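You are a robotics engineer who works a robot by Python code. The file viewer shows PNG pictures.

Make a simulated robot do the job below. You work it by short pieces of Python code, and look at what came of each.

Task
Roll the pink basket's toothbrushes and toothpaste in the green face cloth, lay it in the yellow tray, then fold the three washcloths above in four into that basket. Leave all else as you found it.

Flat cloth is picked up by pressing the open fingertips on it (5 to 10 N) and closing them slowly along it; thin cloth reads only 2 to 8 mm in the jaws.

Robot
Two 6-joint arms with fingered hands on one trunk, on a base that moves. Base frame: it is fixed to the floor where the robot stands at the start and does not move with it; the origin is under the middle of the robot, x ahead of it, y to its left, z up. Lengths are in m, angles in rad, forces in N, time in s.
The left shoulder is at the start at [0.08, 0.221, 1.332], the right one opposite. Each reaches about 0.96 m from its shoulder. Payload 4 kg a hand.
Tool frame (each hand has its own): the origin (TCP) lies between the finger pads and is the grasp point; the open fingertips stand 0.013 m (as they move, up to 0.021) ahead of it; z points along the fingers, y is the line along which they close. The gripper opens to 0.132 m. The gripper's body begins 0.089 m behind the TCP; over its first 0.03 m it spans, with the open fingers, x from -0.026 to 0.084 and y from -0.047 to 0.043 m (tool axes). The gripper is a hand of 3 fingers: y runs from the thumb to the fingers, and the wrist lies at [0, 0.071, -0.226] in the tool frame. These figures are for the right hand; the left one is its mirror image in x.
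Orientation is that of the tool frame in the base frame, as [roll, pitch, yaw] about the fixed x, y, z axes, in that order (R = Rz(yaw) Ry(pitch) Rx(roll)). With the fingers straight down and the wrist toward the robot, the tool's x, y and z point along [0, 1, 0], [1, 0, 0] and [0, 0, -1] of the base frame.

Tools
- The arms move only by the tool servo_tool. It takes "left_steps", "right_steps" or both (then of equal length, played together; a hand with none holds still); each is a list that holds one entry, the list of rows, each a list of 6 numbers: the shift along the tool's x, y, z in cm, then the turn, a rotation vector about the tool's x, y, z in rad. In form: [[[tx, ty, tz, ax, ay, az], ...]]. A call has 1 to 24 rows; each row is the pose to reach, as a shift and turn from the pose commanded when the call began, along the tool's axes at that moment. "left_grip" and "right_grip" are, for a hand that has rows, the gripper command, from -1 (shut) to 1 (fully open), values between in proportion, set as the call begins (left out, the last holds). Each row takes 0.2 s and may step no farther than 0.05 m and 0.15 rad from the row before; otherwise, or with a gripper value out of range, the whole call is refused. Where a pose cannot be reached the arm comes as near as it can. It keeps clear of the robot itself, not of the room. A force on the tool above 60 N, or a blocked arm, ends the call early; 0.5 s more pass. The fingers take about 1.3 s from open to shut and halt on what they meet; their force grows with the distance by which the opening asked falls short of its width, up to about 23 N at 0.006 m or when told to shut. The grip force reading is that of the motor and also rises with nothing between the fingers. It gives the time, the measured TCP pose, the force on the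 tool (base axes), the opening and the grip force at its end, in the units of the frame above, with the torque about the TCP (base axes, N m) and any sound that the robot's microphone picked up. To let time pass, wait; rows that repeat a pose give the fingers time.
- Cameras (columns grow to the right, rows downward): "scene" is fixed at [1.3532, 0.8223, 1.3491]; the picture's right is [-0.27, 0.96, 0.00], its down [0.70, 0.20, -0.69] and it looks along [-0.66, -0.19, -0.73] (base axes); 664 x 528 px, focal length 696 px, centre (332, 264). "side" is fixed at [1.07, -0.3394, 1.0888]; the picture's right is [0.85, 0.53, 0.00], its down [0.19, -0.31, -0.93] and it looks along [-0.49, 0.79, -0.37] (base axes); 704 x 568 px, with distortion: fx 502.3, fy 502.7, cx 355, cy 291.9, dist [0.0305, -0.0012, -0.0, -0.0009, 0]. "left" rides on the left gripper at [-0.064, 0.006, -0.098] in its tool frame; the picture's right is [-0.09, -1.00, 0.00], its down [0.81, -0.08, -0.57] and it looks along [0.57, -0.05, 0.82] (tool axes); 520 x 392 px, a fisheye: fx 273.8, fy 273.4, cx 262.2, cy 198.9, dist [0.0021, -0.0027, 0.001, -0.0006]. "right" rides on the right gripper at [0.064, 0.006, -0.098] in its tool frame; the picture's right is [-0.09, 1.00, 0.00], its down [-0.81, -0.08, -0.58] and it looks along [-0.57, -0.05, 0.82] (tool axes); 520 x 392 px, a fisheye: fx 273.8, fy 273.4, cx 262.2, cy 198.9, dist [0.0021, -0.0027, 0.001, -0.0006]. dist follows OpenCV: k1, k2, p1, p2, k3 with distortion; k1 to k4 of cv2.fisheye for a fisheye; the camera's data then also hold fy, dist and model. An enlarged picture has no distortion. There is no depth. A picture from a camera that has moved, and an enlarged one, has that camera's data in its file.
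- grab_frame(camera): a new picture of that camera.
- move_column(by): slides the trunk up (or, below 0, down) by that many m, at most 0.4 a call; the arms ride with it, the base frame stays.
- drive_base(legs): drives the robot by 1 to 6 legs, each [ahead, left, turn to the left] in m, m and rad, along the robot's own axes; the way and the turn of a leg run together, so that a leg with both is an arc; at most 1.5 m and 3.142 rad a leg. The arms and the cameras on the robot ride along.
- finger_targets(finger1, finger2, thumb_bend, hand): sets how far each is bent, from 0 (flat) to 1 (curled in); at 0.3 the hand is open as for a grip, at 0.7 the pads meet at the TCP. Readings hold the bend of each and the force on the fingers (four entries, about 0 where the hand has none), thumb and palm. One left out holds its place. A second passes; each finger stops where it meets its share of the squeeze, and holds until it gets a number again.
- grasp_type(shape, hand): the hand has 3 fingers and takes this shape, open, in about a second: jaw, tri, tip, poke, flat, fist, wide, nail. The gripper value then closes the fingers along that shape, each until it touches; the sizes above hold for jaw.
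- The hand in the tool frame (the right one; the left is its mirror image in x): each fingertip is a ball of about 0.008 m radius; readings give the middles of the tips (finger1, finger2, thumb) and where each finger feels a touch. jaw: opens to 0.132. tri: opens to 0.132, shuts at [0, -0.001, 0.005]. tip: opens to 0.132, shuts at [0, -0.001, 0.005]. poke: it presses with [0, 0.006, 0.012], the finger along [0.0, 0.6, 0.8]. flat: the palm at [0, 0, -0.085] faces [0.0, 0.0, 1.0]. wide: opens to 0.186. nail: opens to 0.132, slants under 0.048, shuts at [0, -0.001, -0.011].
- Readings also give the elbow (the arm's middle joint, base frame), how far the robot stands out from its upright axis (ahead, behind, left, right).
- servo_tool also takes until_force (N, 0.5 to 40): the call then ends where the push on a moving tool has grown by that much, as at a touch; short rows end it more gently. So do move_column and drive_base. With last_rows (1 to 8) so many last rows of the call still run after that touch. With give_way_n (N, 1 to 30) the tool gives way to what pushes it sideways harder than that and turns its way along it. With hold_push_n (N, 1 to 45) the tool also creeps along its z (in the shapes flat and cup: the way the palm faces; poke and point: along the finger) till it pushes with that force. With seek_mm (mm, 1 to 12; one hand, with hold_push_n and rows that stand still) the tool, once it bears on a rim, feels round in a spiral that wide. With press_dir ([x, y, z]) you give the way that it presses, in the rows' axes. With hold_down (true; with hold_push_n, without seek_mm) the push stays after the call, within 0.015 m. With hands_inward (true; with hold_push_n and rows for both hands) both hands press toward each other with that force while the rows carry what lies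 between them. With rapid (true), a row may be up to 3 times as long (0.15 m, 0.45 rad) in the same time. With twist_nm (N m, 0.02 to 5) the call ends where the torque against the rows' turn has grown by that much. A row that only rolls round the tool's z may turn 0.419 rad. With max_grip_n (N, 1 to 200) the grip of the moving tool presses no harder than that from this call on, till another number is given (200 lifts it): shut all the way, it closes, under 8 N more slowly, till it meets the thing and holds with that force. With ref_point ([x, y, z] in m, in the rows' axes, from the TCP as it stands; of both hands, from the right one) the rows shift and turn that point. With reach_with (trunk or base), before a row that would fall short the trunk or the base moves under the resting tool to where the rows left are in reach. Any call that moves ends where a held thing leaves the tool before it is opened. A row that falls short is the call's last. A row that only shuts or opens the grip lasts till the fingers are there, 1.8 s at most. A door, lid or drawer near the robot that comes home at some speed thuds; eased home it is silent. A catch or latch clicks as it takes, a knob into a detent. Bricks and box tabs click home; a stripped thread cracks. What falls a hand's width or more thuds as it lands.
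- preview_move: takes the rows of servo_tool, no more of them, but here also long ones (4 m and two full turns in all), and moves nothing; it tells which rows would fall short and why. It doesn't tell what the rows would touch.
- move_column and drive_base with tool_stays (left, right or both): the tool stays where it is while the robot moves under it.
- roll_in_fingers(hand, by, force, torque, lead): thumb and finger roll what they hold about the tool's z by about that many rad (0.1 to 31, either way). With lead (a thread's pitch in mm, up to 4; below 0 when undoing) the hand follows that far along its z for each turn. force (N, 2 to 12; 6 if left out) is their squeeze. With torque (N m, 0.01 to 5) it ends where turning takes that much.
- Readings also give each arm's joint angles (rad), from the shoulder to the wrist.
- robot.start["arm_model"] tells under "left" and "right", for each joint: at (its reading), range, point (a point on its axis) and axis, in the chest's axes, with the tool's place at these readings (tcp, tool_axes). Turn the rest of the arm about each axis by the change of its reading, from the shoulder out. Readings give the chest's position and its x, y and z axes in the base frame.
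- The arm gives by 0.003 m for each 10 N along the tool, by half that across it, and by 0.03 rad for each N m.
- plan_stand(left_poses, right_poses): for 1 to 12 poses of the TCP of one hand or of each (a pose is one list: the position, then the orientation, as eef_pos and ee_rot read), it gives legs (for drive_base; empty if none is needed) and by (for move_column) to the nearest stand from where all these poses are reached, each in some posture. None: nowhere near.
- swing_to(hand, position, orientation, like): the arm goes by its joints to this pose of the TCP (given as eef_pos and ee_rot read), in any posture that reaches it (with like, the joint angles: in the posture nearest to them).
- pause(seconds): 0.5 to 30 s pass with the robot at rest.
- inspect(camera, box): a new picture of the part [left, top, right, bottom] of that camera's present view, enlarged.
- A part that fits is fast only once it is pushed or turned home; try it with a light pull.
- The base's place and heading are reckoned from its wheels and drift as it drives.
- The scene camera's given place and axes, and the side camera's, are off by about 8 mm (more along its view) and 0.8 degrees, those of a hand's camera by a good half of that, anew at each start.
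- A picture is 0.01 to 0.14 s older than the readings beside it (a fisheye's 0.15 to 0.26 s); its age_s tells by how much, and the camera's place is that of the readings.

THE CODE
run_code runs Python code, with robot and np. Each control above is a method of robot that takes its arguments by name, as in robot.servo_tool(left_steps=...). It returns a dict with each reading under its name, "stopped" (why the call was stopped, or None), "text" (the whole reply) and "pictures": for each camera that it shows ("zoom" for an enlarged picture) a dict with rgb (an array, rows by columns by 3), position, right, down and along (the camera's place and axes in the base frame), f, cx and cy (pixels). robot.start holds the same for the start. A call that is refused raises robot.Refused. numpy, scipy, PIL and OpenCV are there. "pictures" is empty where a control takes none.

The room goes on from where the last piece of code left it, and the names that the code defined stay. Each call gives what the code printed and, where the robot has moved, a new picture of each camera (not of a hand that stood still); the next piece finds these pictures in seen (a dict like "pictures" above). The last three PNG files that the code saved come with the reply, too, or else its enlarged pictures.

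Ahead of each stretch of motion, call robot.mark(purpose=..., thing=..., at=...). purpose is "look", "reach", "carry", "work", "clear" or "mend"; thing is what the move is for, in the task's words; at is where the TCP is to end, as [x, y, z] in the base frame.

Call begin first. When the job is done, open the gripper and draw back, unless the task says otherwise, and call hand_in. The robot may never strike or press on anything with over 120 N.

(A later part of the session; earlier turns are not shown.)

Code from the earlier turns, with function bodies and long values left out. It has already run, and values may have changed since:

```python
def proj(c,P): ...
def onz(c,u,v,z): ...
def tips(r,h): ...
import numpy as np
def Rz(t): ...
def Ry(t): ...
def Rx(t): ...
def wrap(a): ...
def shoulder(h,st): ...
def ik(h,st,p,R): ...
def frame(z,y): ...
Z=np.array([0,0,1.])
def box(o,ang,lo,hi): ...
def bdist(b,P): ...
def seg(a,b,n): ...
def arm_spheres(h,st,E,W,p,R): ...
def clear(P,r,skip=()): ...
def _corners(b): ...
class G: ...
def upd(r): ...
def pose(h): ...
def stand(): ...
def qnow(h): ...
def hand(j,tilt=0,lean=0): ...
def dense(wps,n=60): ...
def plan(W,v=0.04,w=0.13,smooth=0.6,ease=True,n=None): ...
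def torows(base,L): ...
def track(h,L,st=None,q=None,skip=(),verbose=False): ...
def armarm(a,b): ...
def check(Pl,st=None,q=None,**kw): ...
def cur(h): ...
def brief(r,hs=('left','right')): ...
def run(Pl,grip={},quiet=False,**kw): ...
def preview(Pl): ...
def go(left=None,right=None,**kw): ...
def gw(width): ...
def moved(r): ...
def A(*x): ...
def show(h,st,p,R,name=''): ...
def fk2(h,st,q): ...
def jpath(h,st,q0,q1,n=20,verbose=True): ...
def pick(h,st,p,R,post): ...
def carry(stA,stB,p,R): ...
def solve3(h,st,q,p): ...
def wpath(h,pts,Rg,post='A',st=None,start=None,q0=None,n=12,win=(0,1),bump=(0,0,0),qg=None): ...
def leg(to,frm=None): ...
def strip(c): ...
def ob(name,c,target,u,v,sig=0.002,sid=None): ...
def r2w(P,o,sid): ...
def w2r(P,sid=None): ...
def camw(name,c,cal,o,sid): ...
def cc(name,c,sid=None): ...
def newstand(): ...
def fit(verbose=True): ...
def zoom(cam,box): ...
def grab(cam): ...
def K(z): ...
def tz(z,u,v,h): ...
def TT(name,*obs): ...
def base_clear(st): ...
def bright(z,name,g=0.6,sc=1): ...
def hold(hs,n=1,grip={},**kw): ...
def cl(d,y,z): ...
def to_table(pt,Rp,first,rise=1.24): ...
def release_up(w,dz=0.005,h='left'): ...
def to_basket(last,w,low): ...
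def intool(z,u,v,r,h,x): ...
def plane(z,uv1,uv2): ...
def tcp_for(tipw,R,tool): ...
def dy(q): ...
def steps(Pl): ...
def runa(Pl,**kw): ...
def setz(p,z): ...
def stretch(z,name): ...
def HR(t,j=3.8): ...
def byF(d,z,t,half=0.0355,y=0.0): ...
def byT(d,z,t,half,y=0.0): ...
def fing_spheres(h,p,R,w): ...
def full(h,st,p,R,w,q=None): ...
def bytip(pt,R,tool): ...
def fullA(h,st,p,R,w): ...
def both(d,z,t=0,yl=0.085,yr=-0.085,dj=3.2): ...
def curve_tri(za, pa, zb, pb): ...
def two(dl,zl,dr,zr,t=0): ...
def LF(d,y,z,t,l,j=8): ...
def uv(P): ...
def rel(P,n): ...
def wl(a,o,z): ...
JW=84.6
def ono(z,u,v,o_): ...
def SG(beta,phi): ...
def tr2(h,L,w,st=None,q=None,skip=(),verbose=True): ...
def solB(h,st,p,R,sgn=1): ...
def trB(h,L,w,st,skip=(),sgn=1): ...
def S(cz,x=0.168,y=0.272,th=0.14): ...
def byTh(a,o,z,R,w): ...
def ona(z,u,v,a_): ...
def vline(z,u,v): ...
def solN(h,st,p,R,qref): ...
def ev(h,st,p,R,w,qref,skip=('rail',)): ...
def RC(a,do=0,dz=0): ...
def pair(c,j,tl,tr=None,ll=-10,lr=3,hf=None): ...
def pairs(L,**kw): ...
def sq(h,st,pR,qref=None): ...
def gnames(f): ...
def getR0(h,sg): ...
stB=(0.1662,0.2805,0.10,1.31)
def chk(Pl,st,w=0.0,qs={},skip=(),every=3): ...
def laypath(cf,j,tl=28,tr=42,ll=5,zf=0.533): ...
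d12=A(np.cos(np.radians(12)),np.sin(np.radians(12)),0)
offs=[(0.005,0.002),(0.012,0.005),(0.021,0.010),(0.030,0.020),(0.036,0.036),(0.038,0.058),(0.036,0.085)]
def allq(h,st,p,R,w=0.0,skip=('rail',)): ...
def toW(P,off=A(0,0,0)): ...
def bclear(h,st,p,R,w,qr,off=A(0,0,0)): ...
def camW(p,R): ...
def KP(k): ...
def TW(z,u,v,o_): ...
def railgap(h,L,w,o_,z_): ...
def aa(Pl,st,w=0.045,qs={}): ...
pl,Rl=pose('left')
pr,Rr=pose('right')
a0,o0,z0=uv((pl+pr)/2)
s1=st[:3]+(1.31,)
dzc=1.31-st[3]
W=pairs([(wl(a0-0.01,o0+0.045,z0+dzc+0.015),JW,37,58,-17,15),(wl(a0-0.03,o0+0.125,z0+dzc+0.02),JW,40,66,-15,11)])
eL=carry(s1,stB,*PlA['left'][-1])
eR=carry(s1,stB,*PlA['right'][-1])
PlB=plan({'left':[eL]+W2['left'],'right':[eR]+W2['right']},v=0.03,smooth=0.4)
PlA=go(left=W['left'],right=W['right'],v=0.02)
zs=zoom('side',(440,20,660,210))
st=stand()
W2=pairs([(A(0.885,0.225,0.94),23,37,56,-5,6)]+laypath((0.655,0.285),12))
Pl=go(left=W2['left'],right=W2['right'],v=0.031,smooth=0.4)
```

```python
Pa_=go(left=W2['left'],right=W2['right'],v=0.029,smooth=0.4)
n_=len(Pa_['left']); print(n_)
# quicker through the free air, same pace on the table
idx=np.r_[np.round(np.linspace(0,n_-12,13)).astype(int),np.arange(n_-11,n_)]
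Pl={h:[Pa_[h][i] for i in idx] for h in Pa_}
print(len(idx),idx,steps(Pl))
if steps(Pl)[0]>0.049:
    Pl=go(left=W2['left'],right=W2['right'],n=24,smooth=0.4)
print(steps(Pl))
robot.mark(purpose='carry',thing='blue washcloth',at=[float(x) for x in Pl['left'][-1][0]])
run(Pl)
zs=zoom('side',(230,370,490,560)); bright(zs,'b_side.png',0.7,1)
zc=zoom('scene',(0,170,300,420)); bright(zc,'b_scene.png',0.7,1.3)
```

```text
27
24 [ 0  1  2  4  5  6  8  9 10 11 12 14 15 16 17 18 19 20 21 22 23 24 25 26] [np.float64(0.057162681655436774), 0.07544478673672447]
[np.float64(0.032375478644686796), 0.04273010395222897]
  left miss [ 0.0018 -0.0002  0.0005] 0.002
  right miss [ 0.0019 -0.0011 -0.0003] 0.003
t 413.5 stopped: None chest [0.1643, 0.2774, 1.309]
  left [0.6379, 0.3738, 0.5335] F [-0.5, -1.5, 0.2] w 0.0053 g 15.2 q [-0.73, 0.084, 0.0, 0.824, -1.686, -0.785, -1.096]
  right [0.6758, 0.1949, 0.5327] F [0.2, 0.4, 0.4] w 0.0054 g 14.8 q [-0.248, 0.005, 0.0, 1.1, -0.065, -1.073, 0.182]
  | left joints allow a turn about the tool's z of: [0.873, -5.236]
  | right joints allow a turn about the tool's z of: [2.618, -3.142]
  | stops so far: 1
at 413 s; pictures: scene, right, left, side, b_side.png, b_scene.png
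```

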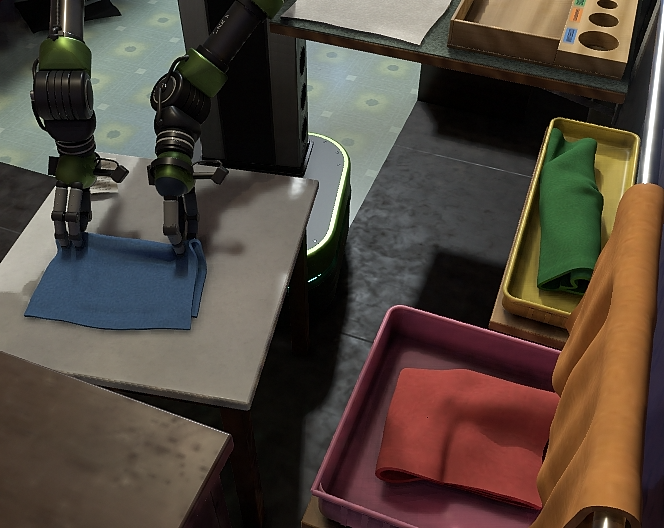

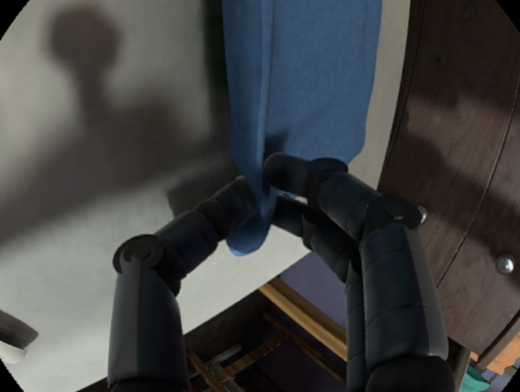

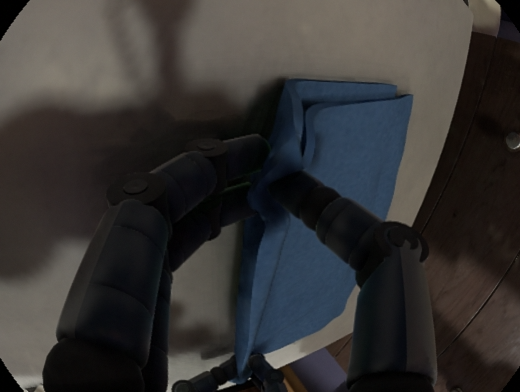

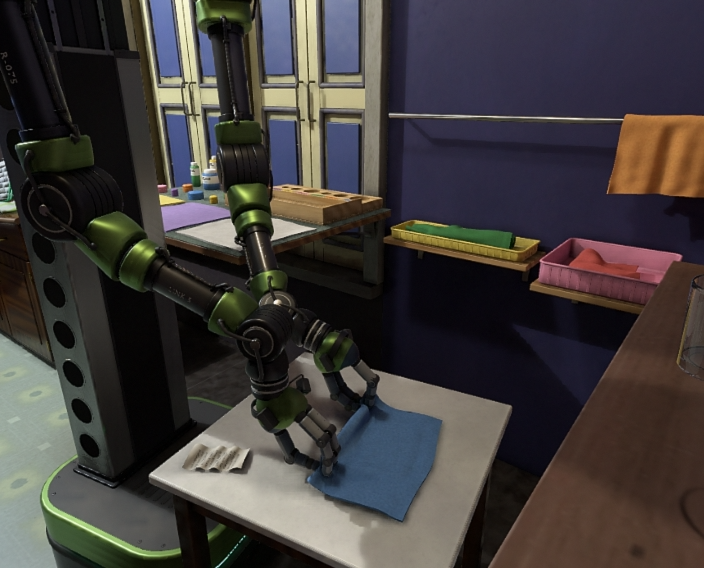

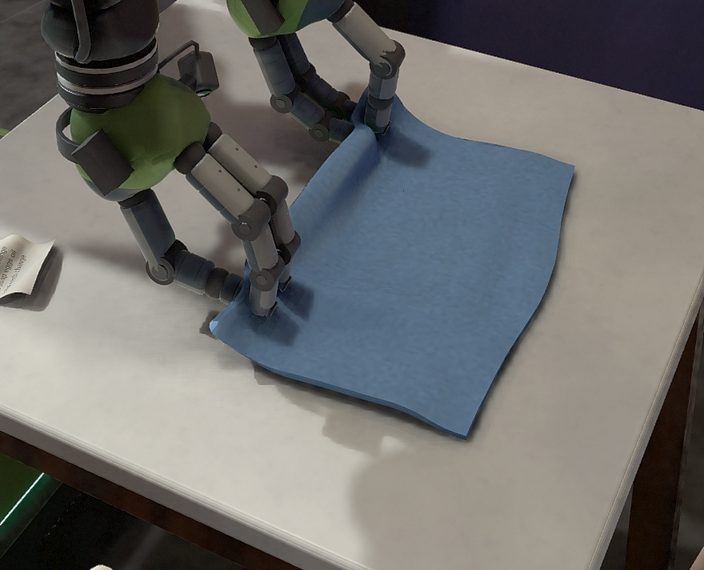

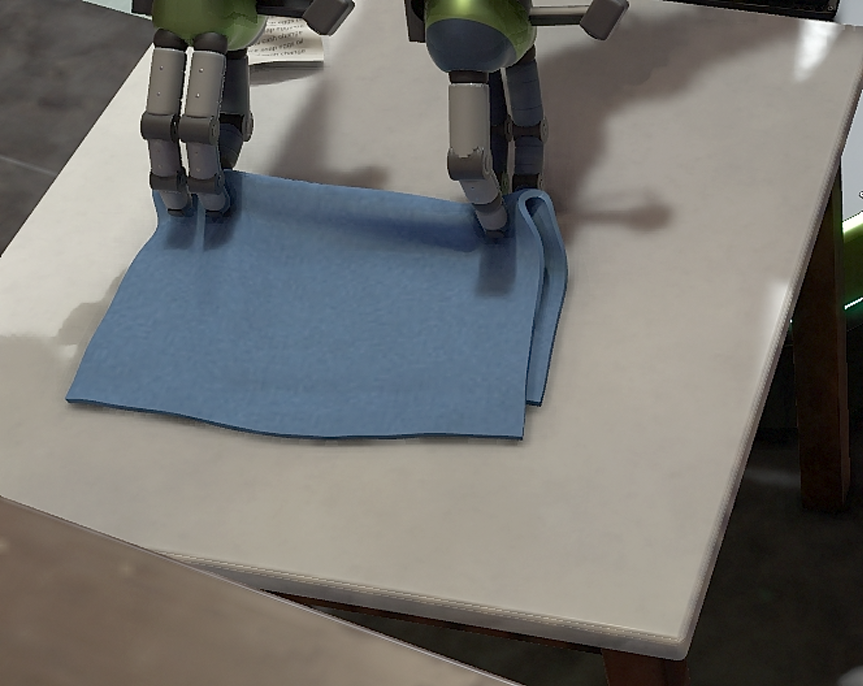

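```python
pl,Rl=cur('left'); pr,Rr=cur('right')
Plr={'left':[(pl-d12*s+Z*z,Rl) for s,z in offs],'right':[(pr-d12*s+Z*z,Rr) for s,z in offs]}
chk(Plr,stand(),w=0.04)
robot.mark(purpose='clear',thing='blue washcloth',at=[float(x) for x in Plr['left'][-1][0]])
run(Plr,grip={'left':gw(0.04),'right':gw(0.04)},max_grip_n=200)
zs=zoom('side',(260,370,480,550)); bright(zs,'b_side.png',0.7,1)
zc=zoom('scene',(0,190,250,380)); bright(zc,'b_scene.png',0.7,1.3)
zl=zoom('left',(170,50,400,330)); bright(zl,'b_left.png',0.55,1.5)
```

```text
left 7 rows; unreachable [] margin 0.82 jump 0.11 reach 0.683 arm 0.027 desk@4 fing 0.006 table@0 q [-0.82, -0.15, 0.0, 1.38, -1.35, -0.89, -1.53]
right 7 rows; unreachable [] margin 0.65 jump 0.08 reach 0.646 arm 0.074 table@0 fing 0.003 table@0 q [-0.27, -0.2, 0.0, 1.58, -0.06, -1.36, 0.19]
  left miss [ 0.0011 -0.0009 -0.0007] 0.002
  right miss [ 0.0011 -0.0007 -0.0017] 0.004
t 415.3 stopped: None chest [0.1642, 0.2781, 1.31]
  left [0.602, 0.3656, 0.6173] F [0.7, 1.3, -0.3] w 0.0416 g 0.1 q [-0.82, -0.147, 0.0, 1.377, -1.349, -0.883, -1.525]
  right [0.6398, 0.1878, 0.6163] F [-0.7, 0.1, -0.7] w 0.0399 g 0.1 q [-0.264, -0.195, 0.0, 1.573, -0.058, -1.351, 0.18]
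  | left joints allow a turn about the tool's z of: [0.698, -5.061]
  | right joints allow a turn about the tool's z of: [2.618, -3.142]
  | stops so far: 1
at 415 s; pictures: scene, right, left, side, b_side.png, b_scene.png, b_left.png
```

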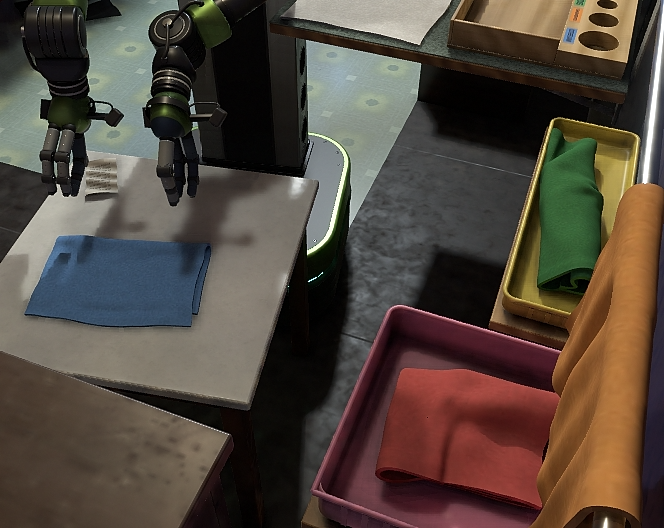

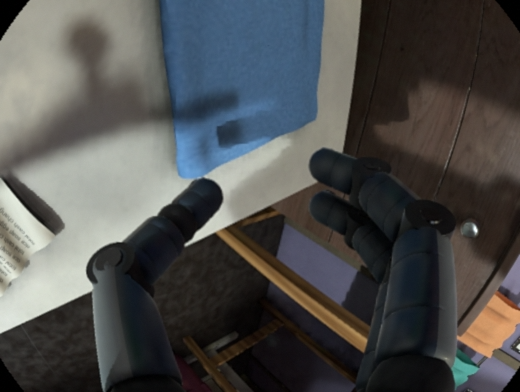

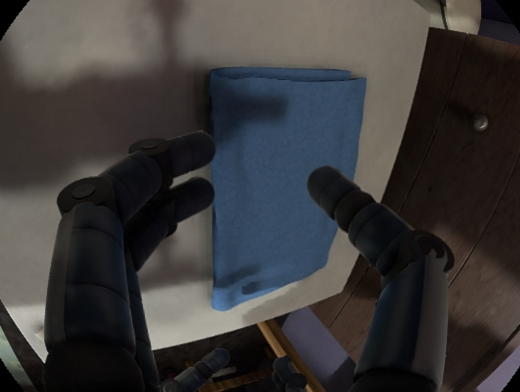

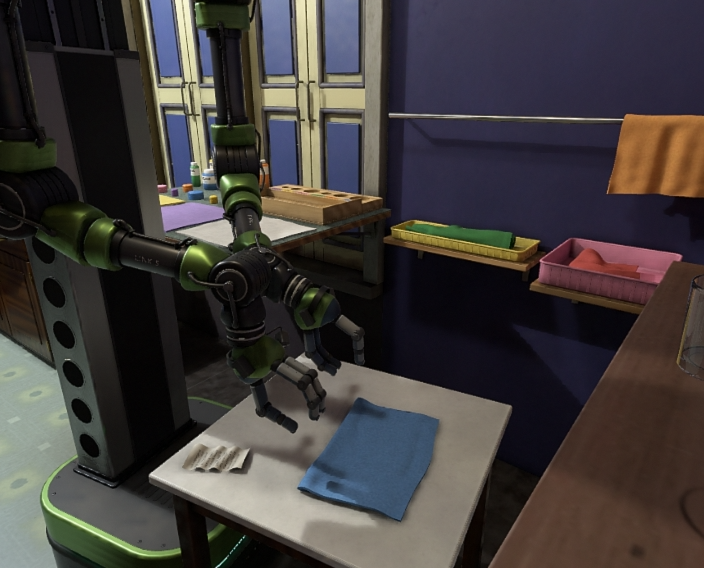

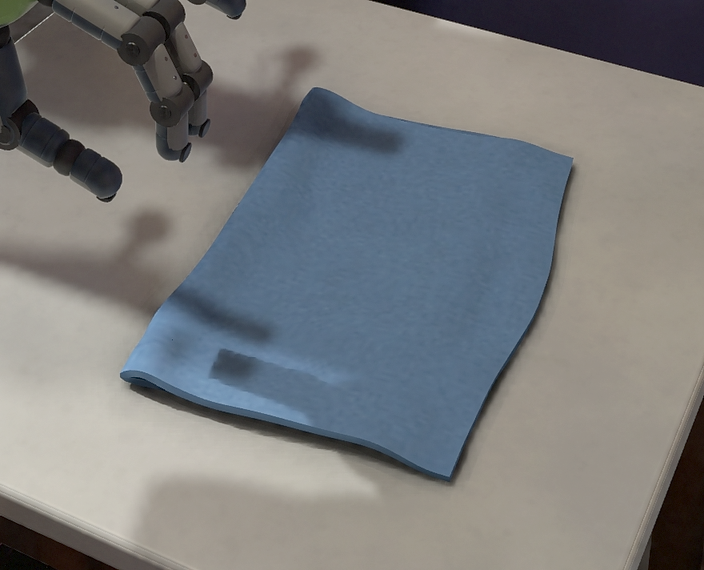

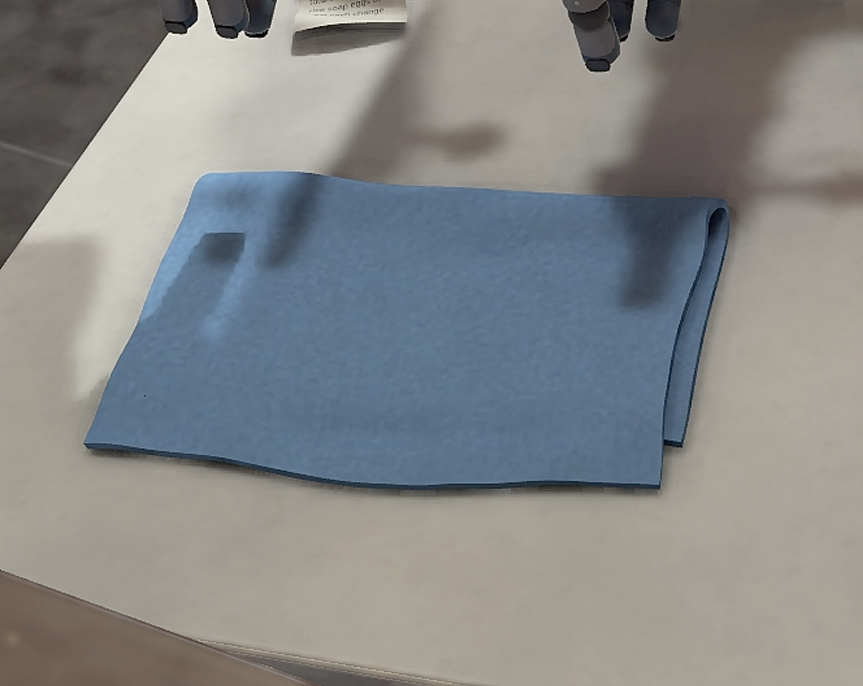

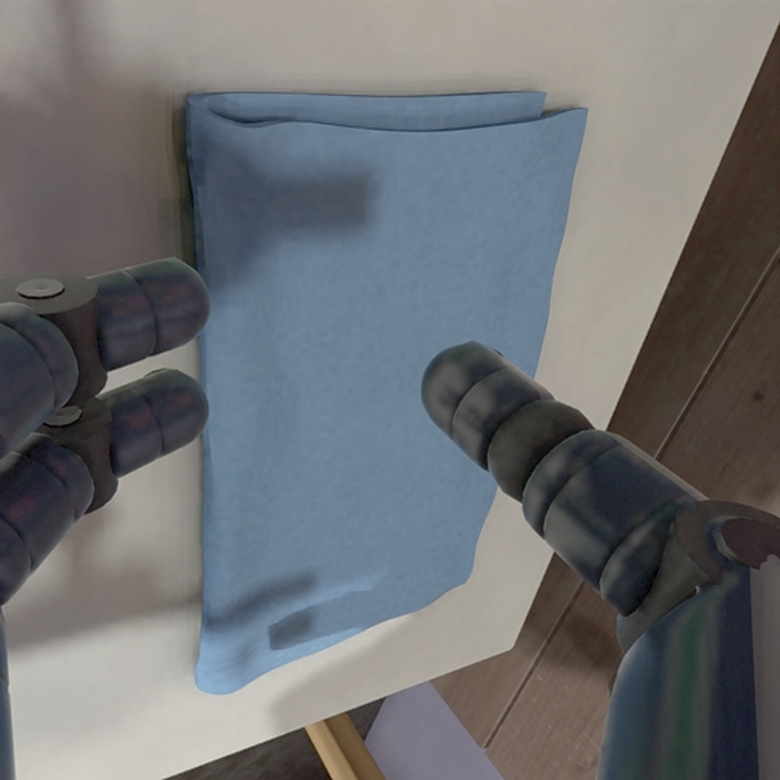

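```python
C_={}
C_['NR']=TT('NR',(zs,122,375),(zc,200/1.3,179/1.3))
C_['NL']=TT('NL',(zs,315,90),(zc,723/1.3,202/1.3))
C_['FL']=TT('FL',(zs,573,158),(zc,660/1.3,484/1.3))
C_['FR']=TT('FR',(zs,451,476),(zc,85/1.3,443/1.3))
cen=np.mean(list(C_.values()),axis=0); print(cen)
e_=(C_['NL']+C_['FL']-C_['NR']-C_['FR'])/2; print(np.degrees(np.arctan2(e_[1],e_[0])),np.linalg.norm(e_))
for a_,b_ in (('NL','NR'),('FL','FR'),('FL','NL'),('FR','NR')):
    e2=C_[a_]-C_[b_]; print(a_,b_,np.degrees(np.arctan2(e2[1],e2[0])),np.linalg.norm(e2))
for nm,(u,v) in dict(NL=(190,97),FL=(587,110),FR=(467,583),NR=(203,688)).items():
    print(nm,np.round(onz(zl,u/1.5,v/1.5,C_[nm][2]),4)-C_[nm])
st=stand()
J2=-78; Rp=hand(J2,0,0); ph=A(0.712,0.295,0.68)
sg_=solN('left',st,ph,Rp,[-2.4,1.0,-1.4]); print(sg_[0])
pl,Rl=cur('left'); pr,Rr=cur('right')
Lw=wpath('left',[A(0.655,0.338,0.67),ph],Rp,n=21,qg=sg_[0])
Pr=plan({'right':[(pr,Rr),(A(0.645,0.11,0.70),hand(190,-49,2)),(A(0.66,0.03,0.80),hand(188,-56,1))]},n=len(Lw))
Pl={'left':Lw,'right':Pr['right']}
print(steps(Pl)); chk(Pl,st,w=0.06); print(min(aa(Pl,st)[0]))
def prev_all(Pl):
    kw={h+'_steps':[[[float(x) for x in r] for r in np.array(torows(cur(h),Pl[h])).reshape(-1,6)]] for h in Pl}
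    r=robot.preview_move(**kw); print(r['text'].split('\n')[0][:400] if 'every row' in r['text'] else r['text'][:900]); return 'every row is in reach' in r['text']
print(prev_all(Pl))
```

```text
NR [0.6593 0.143  0.5119] 0.0021
NL [0.6095 0.401  0.5166] 0.0001
FL [0.7705 0.4368 0.505 ] 0.0005
FR [0.8209 0.1791 0.506 ] 0.0006
[0.7151 0.29   0.5099]
100.98975807373094 0.2626864127029725
NL NR 100.92447010248178 0.26281943528631974
FL FR 101.05509457847425 0.26258441673129934
FL NL 12.534484789283603 0.16533625164648852
FR NR 12.596436883938098 0.16563751439510377
NL [-0.0047  0.0085  0.    ]
FL [0.0056 0.0062 0.    ]
FR [ 0.0066 -0.0003  0.    ]
NR [-0.006   0.0094 -0.    ]
[-0.4066  0.3448  0.      1.1467 -2.4882  1.1943 -1.2275]
[np.float64(0.012379223294010469), 0.13802283708626484]
left 21 rows; unreachable [] margin 0.37 jump 0.10 reach 0.644 arm 0.040 desk@1 fing 0.091 table@0 q [-0.41, 0.34, 0.0, 1.15, -2.49, 1.19, -1.23]
right 21 rows; unreachable [] margin 0.42 jump 0.03 reach 0.555 arm 0.161 table@0 fing 0.083 table@0 q [0.34, -0.35, 0.0, 2.14, 0.08, -1.53, -0.36]
(0.045, 22, 23)
every row is in reach
True
at 415 s; pictures: scene, side
```

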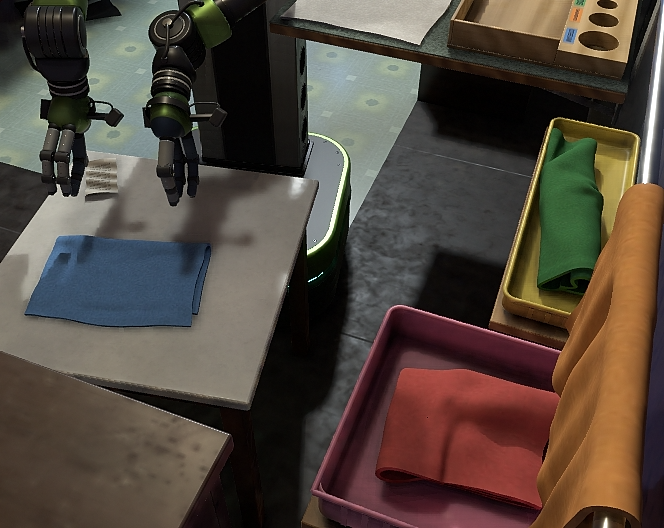

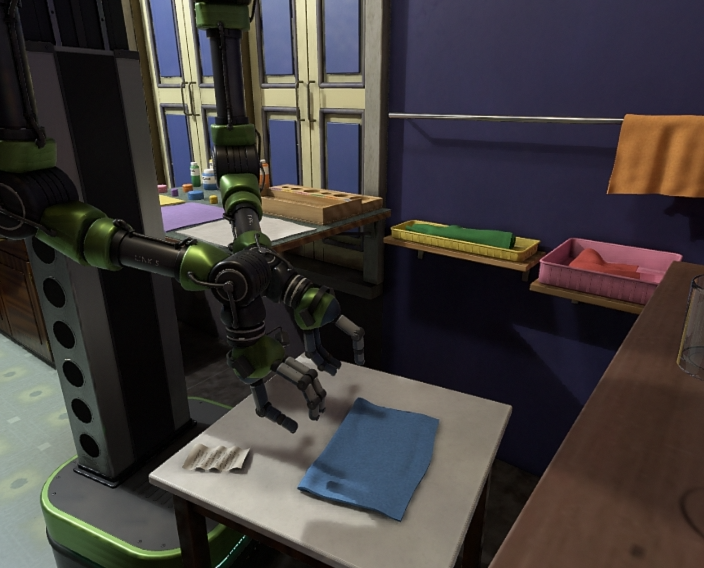

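```python
robot.mark(purpose='reach',thing='blue washcloth',at=[0.715,0.298,0.52])
run(Pl,grip={'left':gw(0.062),'right':gw(0.045)})
if not G.r['stopped'] and np.linalg.norm(pose('left')[0]-ph)<0.01:
    moved(robot.move_column(by=1.22-stand()[3]))
zs=zoom('side',(260,300,480,550)); bright(zs,'b_side.png',0.7,1)
zc=zoom('scene',(0,120,250,380)); bright(zc,'b_scene.png',0.7,1.3)
tp=tips(G.r,'left'); print(np.round(tp,4))
for t_ in tp: print(proj(K(zs),t_),proj(K(zc),t_)*1.3)
```

```text
left miss [ 0.0023 -0.0006 -0.0002] 0.004
  right miss [ 0.0012 -0.0022 -0.0012] 0.005
t 420.2 stopped: None chest [0.1644, 0.277, 1.3087]
  left [0.7143, 0.2944, 0.6798] F [0.6, -0.5, 0.0] w 0.0619 g 0.0 q [-0.405, 0.347, 0.0, 1.148, -2.489, 1.192, -1.225]
  right [0.6612, 0.0278, 0.7988] F [-0.5, -0.4, 0.2] w 0.045 g 0.0 q [0.344, -0.342, 0.0, 2.145, 0.082, -1.531, -0.365]
  | left joints allow a turn about the tool's z of: [1.396, -0.524]
  | right joints allow a turn about the tool's z of: [2.269, -2.269]
  | stops so far: 1
t 422.0 stopped: None chest [0.1656, 0.2772, 1.2207]
  left [0.7138, 0.2938, 0.5916] F [-0.3, -0.2, -0.5] w 0.0619 g 0.2 q [-0.405, 0.346, 0.0, 1.147, -2.489, 1.192, -1.225]
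  right [0.6625, 0.0278, 0.7121] F [-0.4, -0.6, 0.4] w 0.045 g 0.2 q [0.344, -0.342, 0.0, 2.145, 0.08, -1.531, -0.365]
  | stops so far: 1
[0.1591, 0.2786, 0.118]
[[0.7174 0.3347 0.5866]
 [0.6944 0.3293 0.5866]
 [0.7226 0.255  0.5876]]
[400.1888 230.5419] [358.6942 346.8127]
[370.6014 224.8076] [368.3356 318.0137]
[353.2007 285.415 ] [230.2029 324.6705]
at 422 s; pictures: scene, right, left, side, b_side.png, b_scene.png
```

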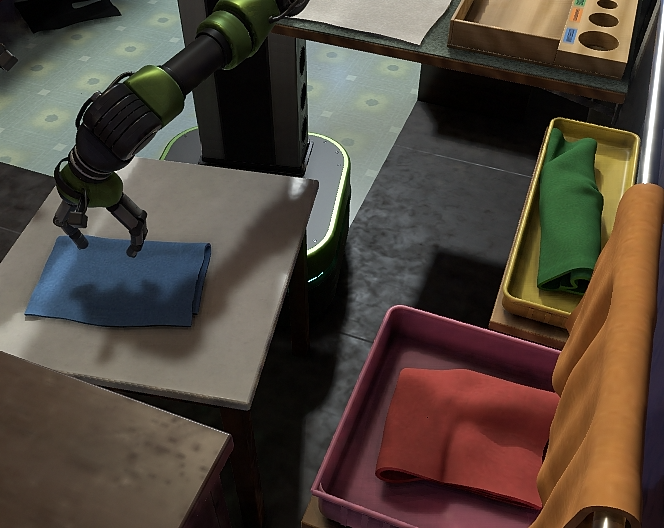

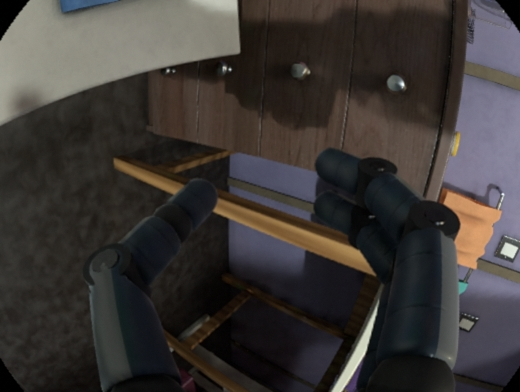

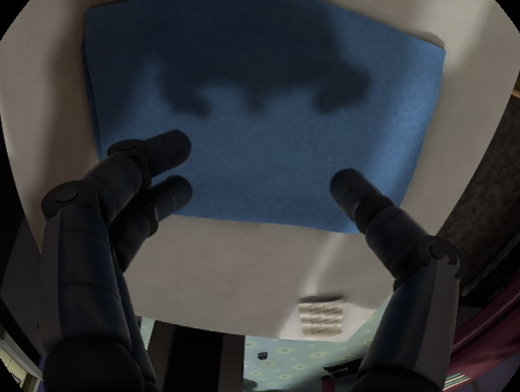

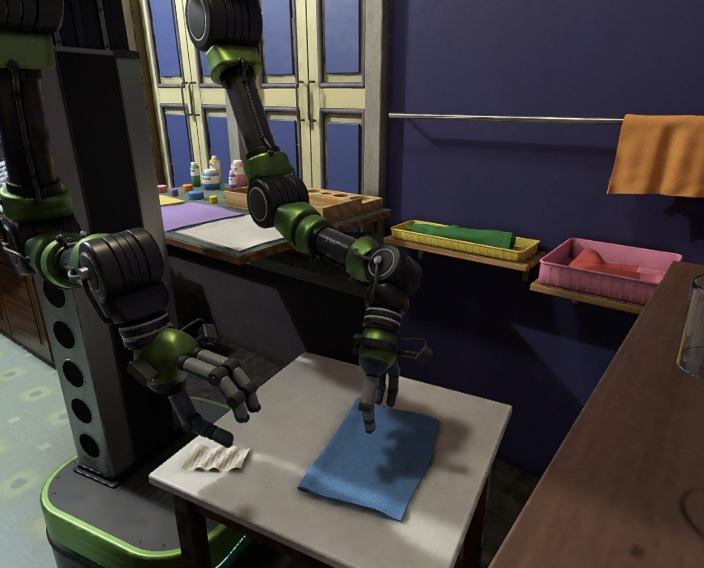

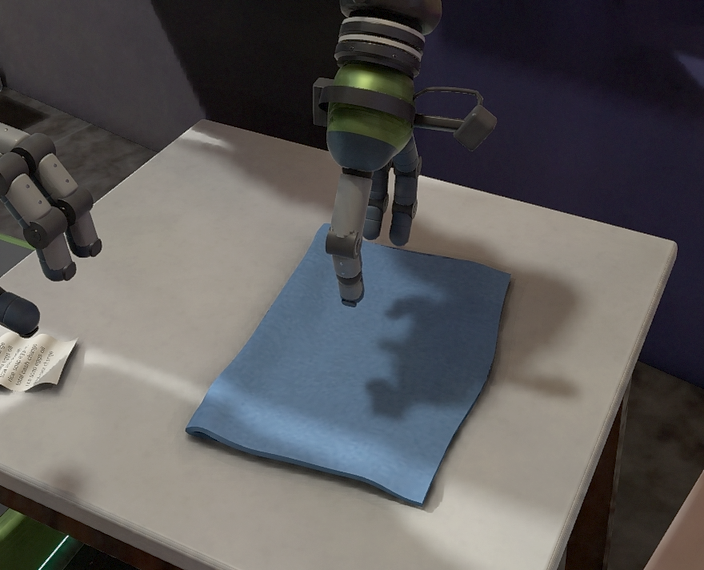

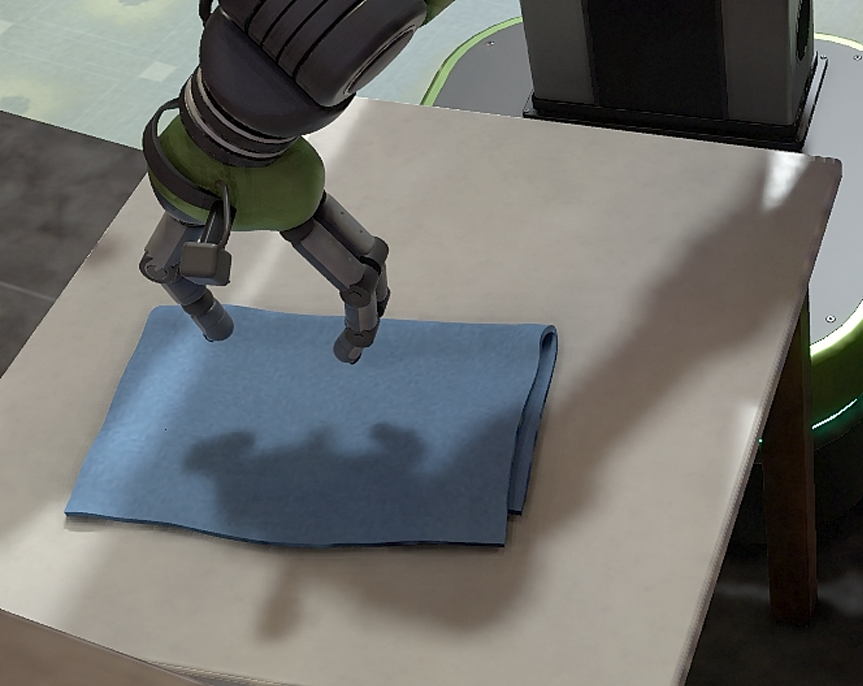

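```python
G.cmd={}
pp=A(0.717,0.299,0.524)
Pl=go(left=[(pp+Z*0.02,Rp),(pp,Rp)],v=0.018)
chk(Pl,stand(),w=0.062,skip=('table',))
run(Pl,quiet=True)
hold('left',4,hold_push_n=7)
G.cmd={}
hold('left',10,grip={'left':-1},hold_push_n=7,max_grip_n=7.5)
G.cmd={}
hold('left',3,grip={'left':-1},max_grip_n=18)
print(G.r['left_fingertips'])
zl=grab('left'); bright(zl,'b_left.png',0.55,2)
zs=zoom('side',(280,370,460,540)); bright(zs,'b_side.png',0.6,1)
zc=zoom('scene',(0,190,250,380)); bright(zc,'b_scene.png',0.6,1.3)
```

```text
left 6 rows; unreachable [] margin 0.38 jump 0.04 reach 0.689 arm 0.066 desk@0 fing 0.277 legNL@5 q [-0.4, 0.43, 0.0, 0.81, -2.4, 1.01, -1.42]
  left miss [ 0.0007  0.0005 -0.0036] 0.006
t 424.6 stopped: None chest [0.1651, 0.2772, 1.2208]
  left [0.7177, 0.2995, 0.5204] F [-0.8, 0.2, 6.7] w 0.0622 g 0.0 q [-0.394, 0.45, 0.0, 0.764, -2.395, 0.993, -1.44]
  | left joints allow a turn about the tool's z of: [0.524, -0.698]
  | stops so far: 1
  left miss [-0.0006 -0.0005 -0.0018] 0.004
t 427.2 stopped: None chest [0.1636, 0.2785, 1.2204]
  left [0.7171, 0.299, 0.5186] F [-0.6, 0.8, 7.7] w 0.0115 g 0.1 q [-0.393, 0.45, 0.0, 0.766, -2.393, 0.993, -1.443]
  | left joints allow a turn about the tool's z of: [0.524, -0.698]
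  | stops so far: 1
  left miss [-0.0001  0.0003 -0.0005] 0.0
t 428.2 stopped: None chest [0.1638, 0.2786, 1.2204]
  left [0.717, 0.2993, 0.5181] F [-0.3, 1.6, 6.8] w 0.0077 g 18.4 q [-0.393, 0.45, 0.0, 0.764, -2.395, 0.993, -1.443]
  | left joints allow a turn about the tool's z of: [0.524, -0.698]
  | stops so far: 1
[[-0.0119, 0.0139, 0.005], [0.0123, 0.0148, 0.0051], [-0.001, -0.009, 0.004]]
at 428 s; pictures: scene, left, side, b_left.png, b_side.png, b_scene.png
```

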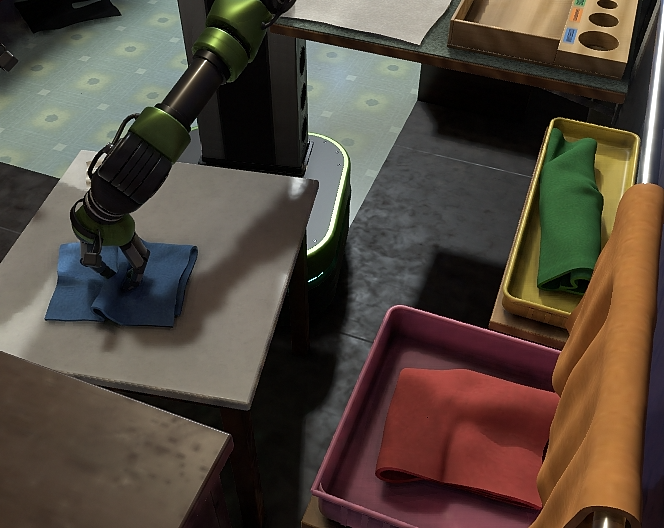

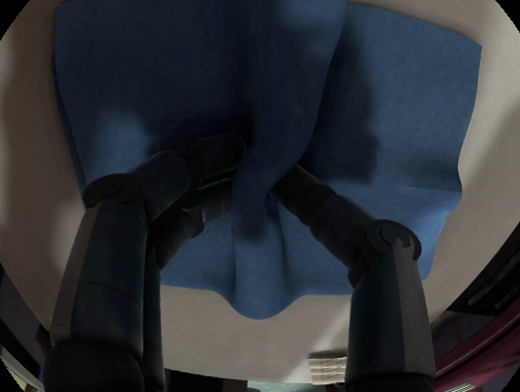

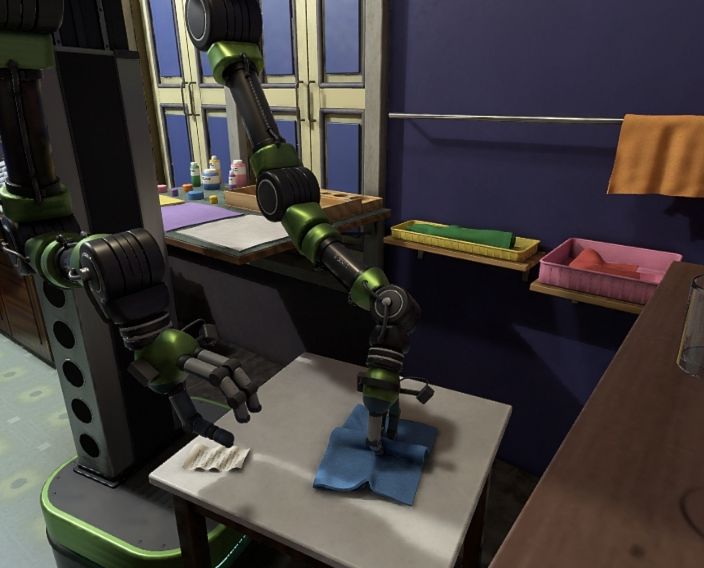

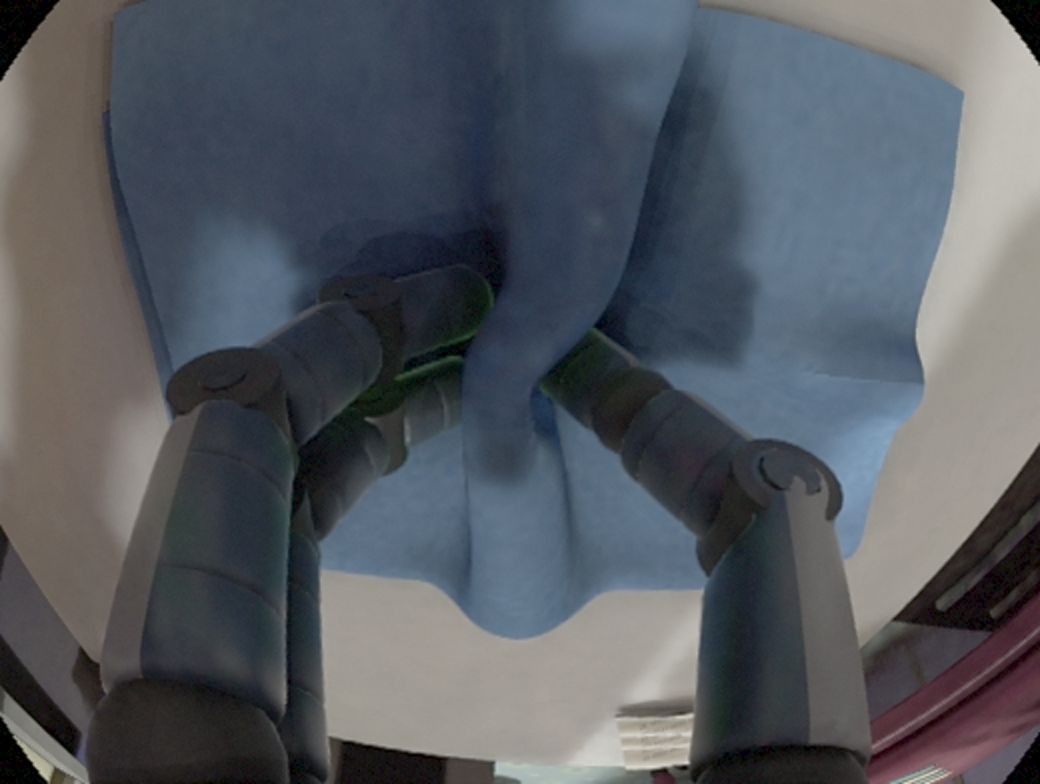

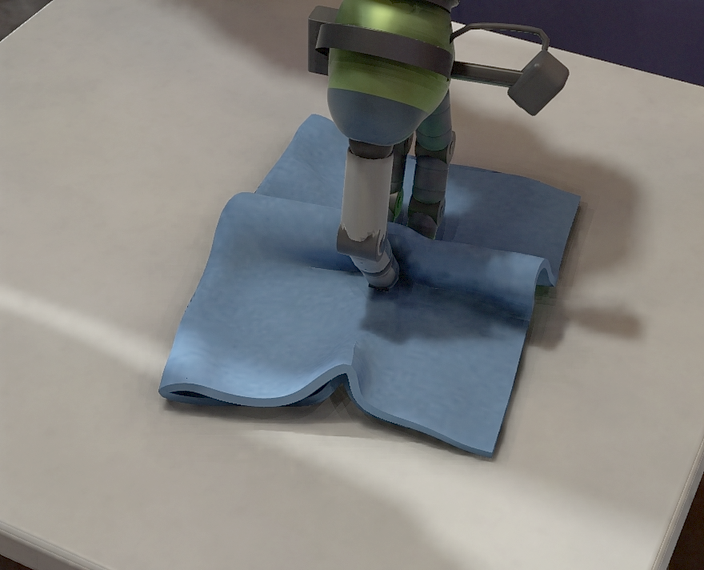

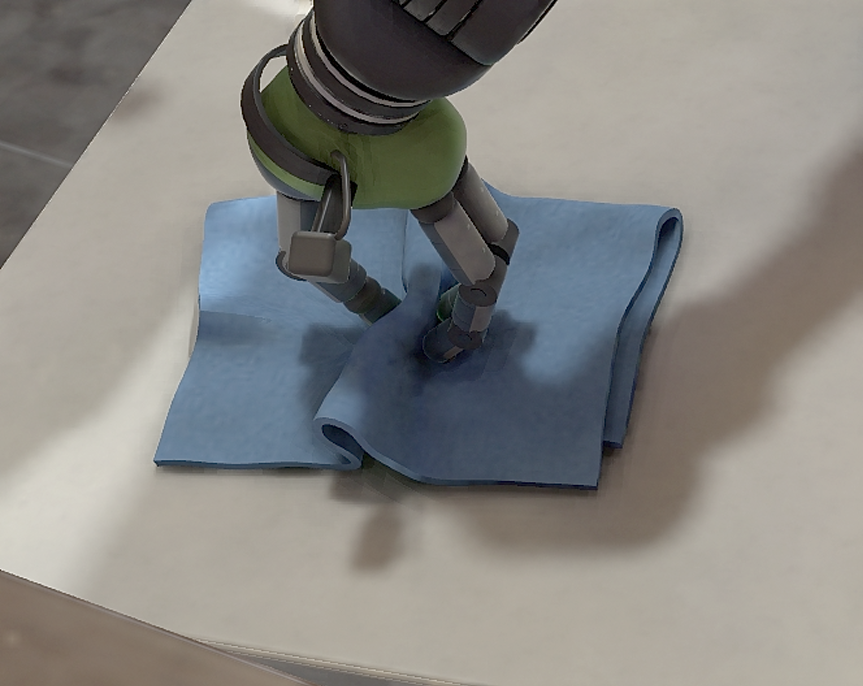

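```python
G.cmd={}
st=stand(); dzc=st[3]-1.11
pl,Rl=cur('left')
pre=KP((0.13,0.31,0.915,-8,42))
Pl1=go(left=[(pl+Z*0.012,Rp),(pl+Z*0.06,Rp),(pl+Z*0.15,Rp)],v=0.021,ease=False)
Pl2=plan({'left':[Pl1['left'][-1],(A(0.76,0.38,0.83),hand(-58,12,0)),(A(0.86,0.56,0.98),hand(-30,30,0)),(pre[0]+Z*dzc,pre[1])]},v=0.043)
Pc={'left':Pl1['left']+Pl2['left']}
print(len(Pl1['left']),len(Pc['left']),steps(Pc)); chk(Pc,st,skip=('table',))
print([round(float(np.linalg.norm(b[0]-a[0])),3) for a,b in zip(Pc['left'][:-1],Pc['left'][1:])])
if len(Pc['left'])<=24 and prev_all(Pc):
    robot.mark(purpose='carry',thing='blue washcloth',at=[float(x) for x in wl(0.10,0.14,0.778)])
    run(Pc)
    if not G.r['stopped']: moved(robot.move_column(by=1.11-stand()[3]))
    zs=zoom('side',(440,130,704,340)); bright(zs,'b_side.png',0.6,1.3)
    zc=zoom('scene',(200,130,560,450)); bright(zc,'b_scene.png',0.6,1.3)
    zl=grab('left'); bright(zl,'b_left.png',0.55,2)
```

```text
8 24 [np.float64(0.041098641816124444), 0.11264077076270078]
left 24 rows; unreachable [] margin 0.34 jump 0.10 reach 0.682 arm 0.059 desk@9 fing 0.203 rail@23 q [0.28, 0.69, 0.0, 1.57, -2.48, 0.97, -0.5]
[0.019, 0.019, 0.019, 0.019, 0.019, 0.019, 0.019, 0.021, 0.041, 0.041, 0.041, 0.04, 0.04, 0.041, 0.041, 0.041, 0.041, 0.041, 0.041, 0.041, 0.041, 0.031, 0.014]
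every row is in reach
  left miss [ 0.0011  0.0004 -0.0031] 0.007
t 434.3 stopped: None chest [0.1654, 0.2782, 1.221]
  left [0.9303, 0.6965, 1.0223] F [0.3, 0.2, -0.2] w 0.0066 g 17.6 q [0.284, 0.688, 0.0, 1.578, -2.478, 0.976, -0.499]
  | left joints allow a turn about the tool's z of: [1.92, -0.349]
  | stops so far: 1
t 436.2 stopped: None chest [0.1656, 0.2785, 1.1092]
  left [0.9303, 0.6965, 0.9123] F [0.1, 0.0, -0.2] w 0.0066 g 17.9 q [0.284, 0.691, 0.0, 1.576, -2.48, 0.976, -0.499]
  right [0.6611, 0.0294, 0.6009] F [0.1, 0.1, 0.4] w 0.045 g 0.0 q [0.342, -0.344, 0.0, 2.145, 0.08, -1.529, -0.363]
  | stops so far: 1
[0.1591, 0.2786, 0.118]
at 437 s; pictures: scene, right, left, side, b_side.png, b_scene.png, b_left.png
```

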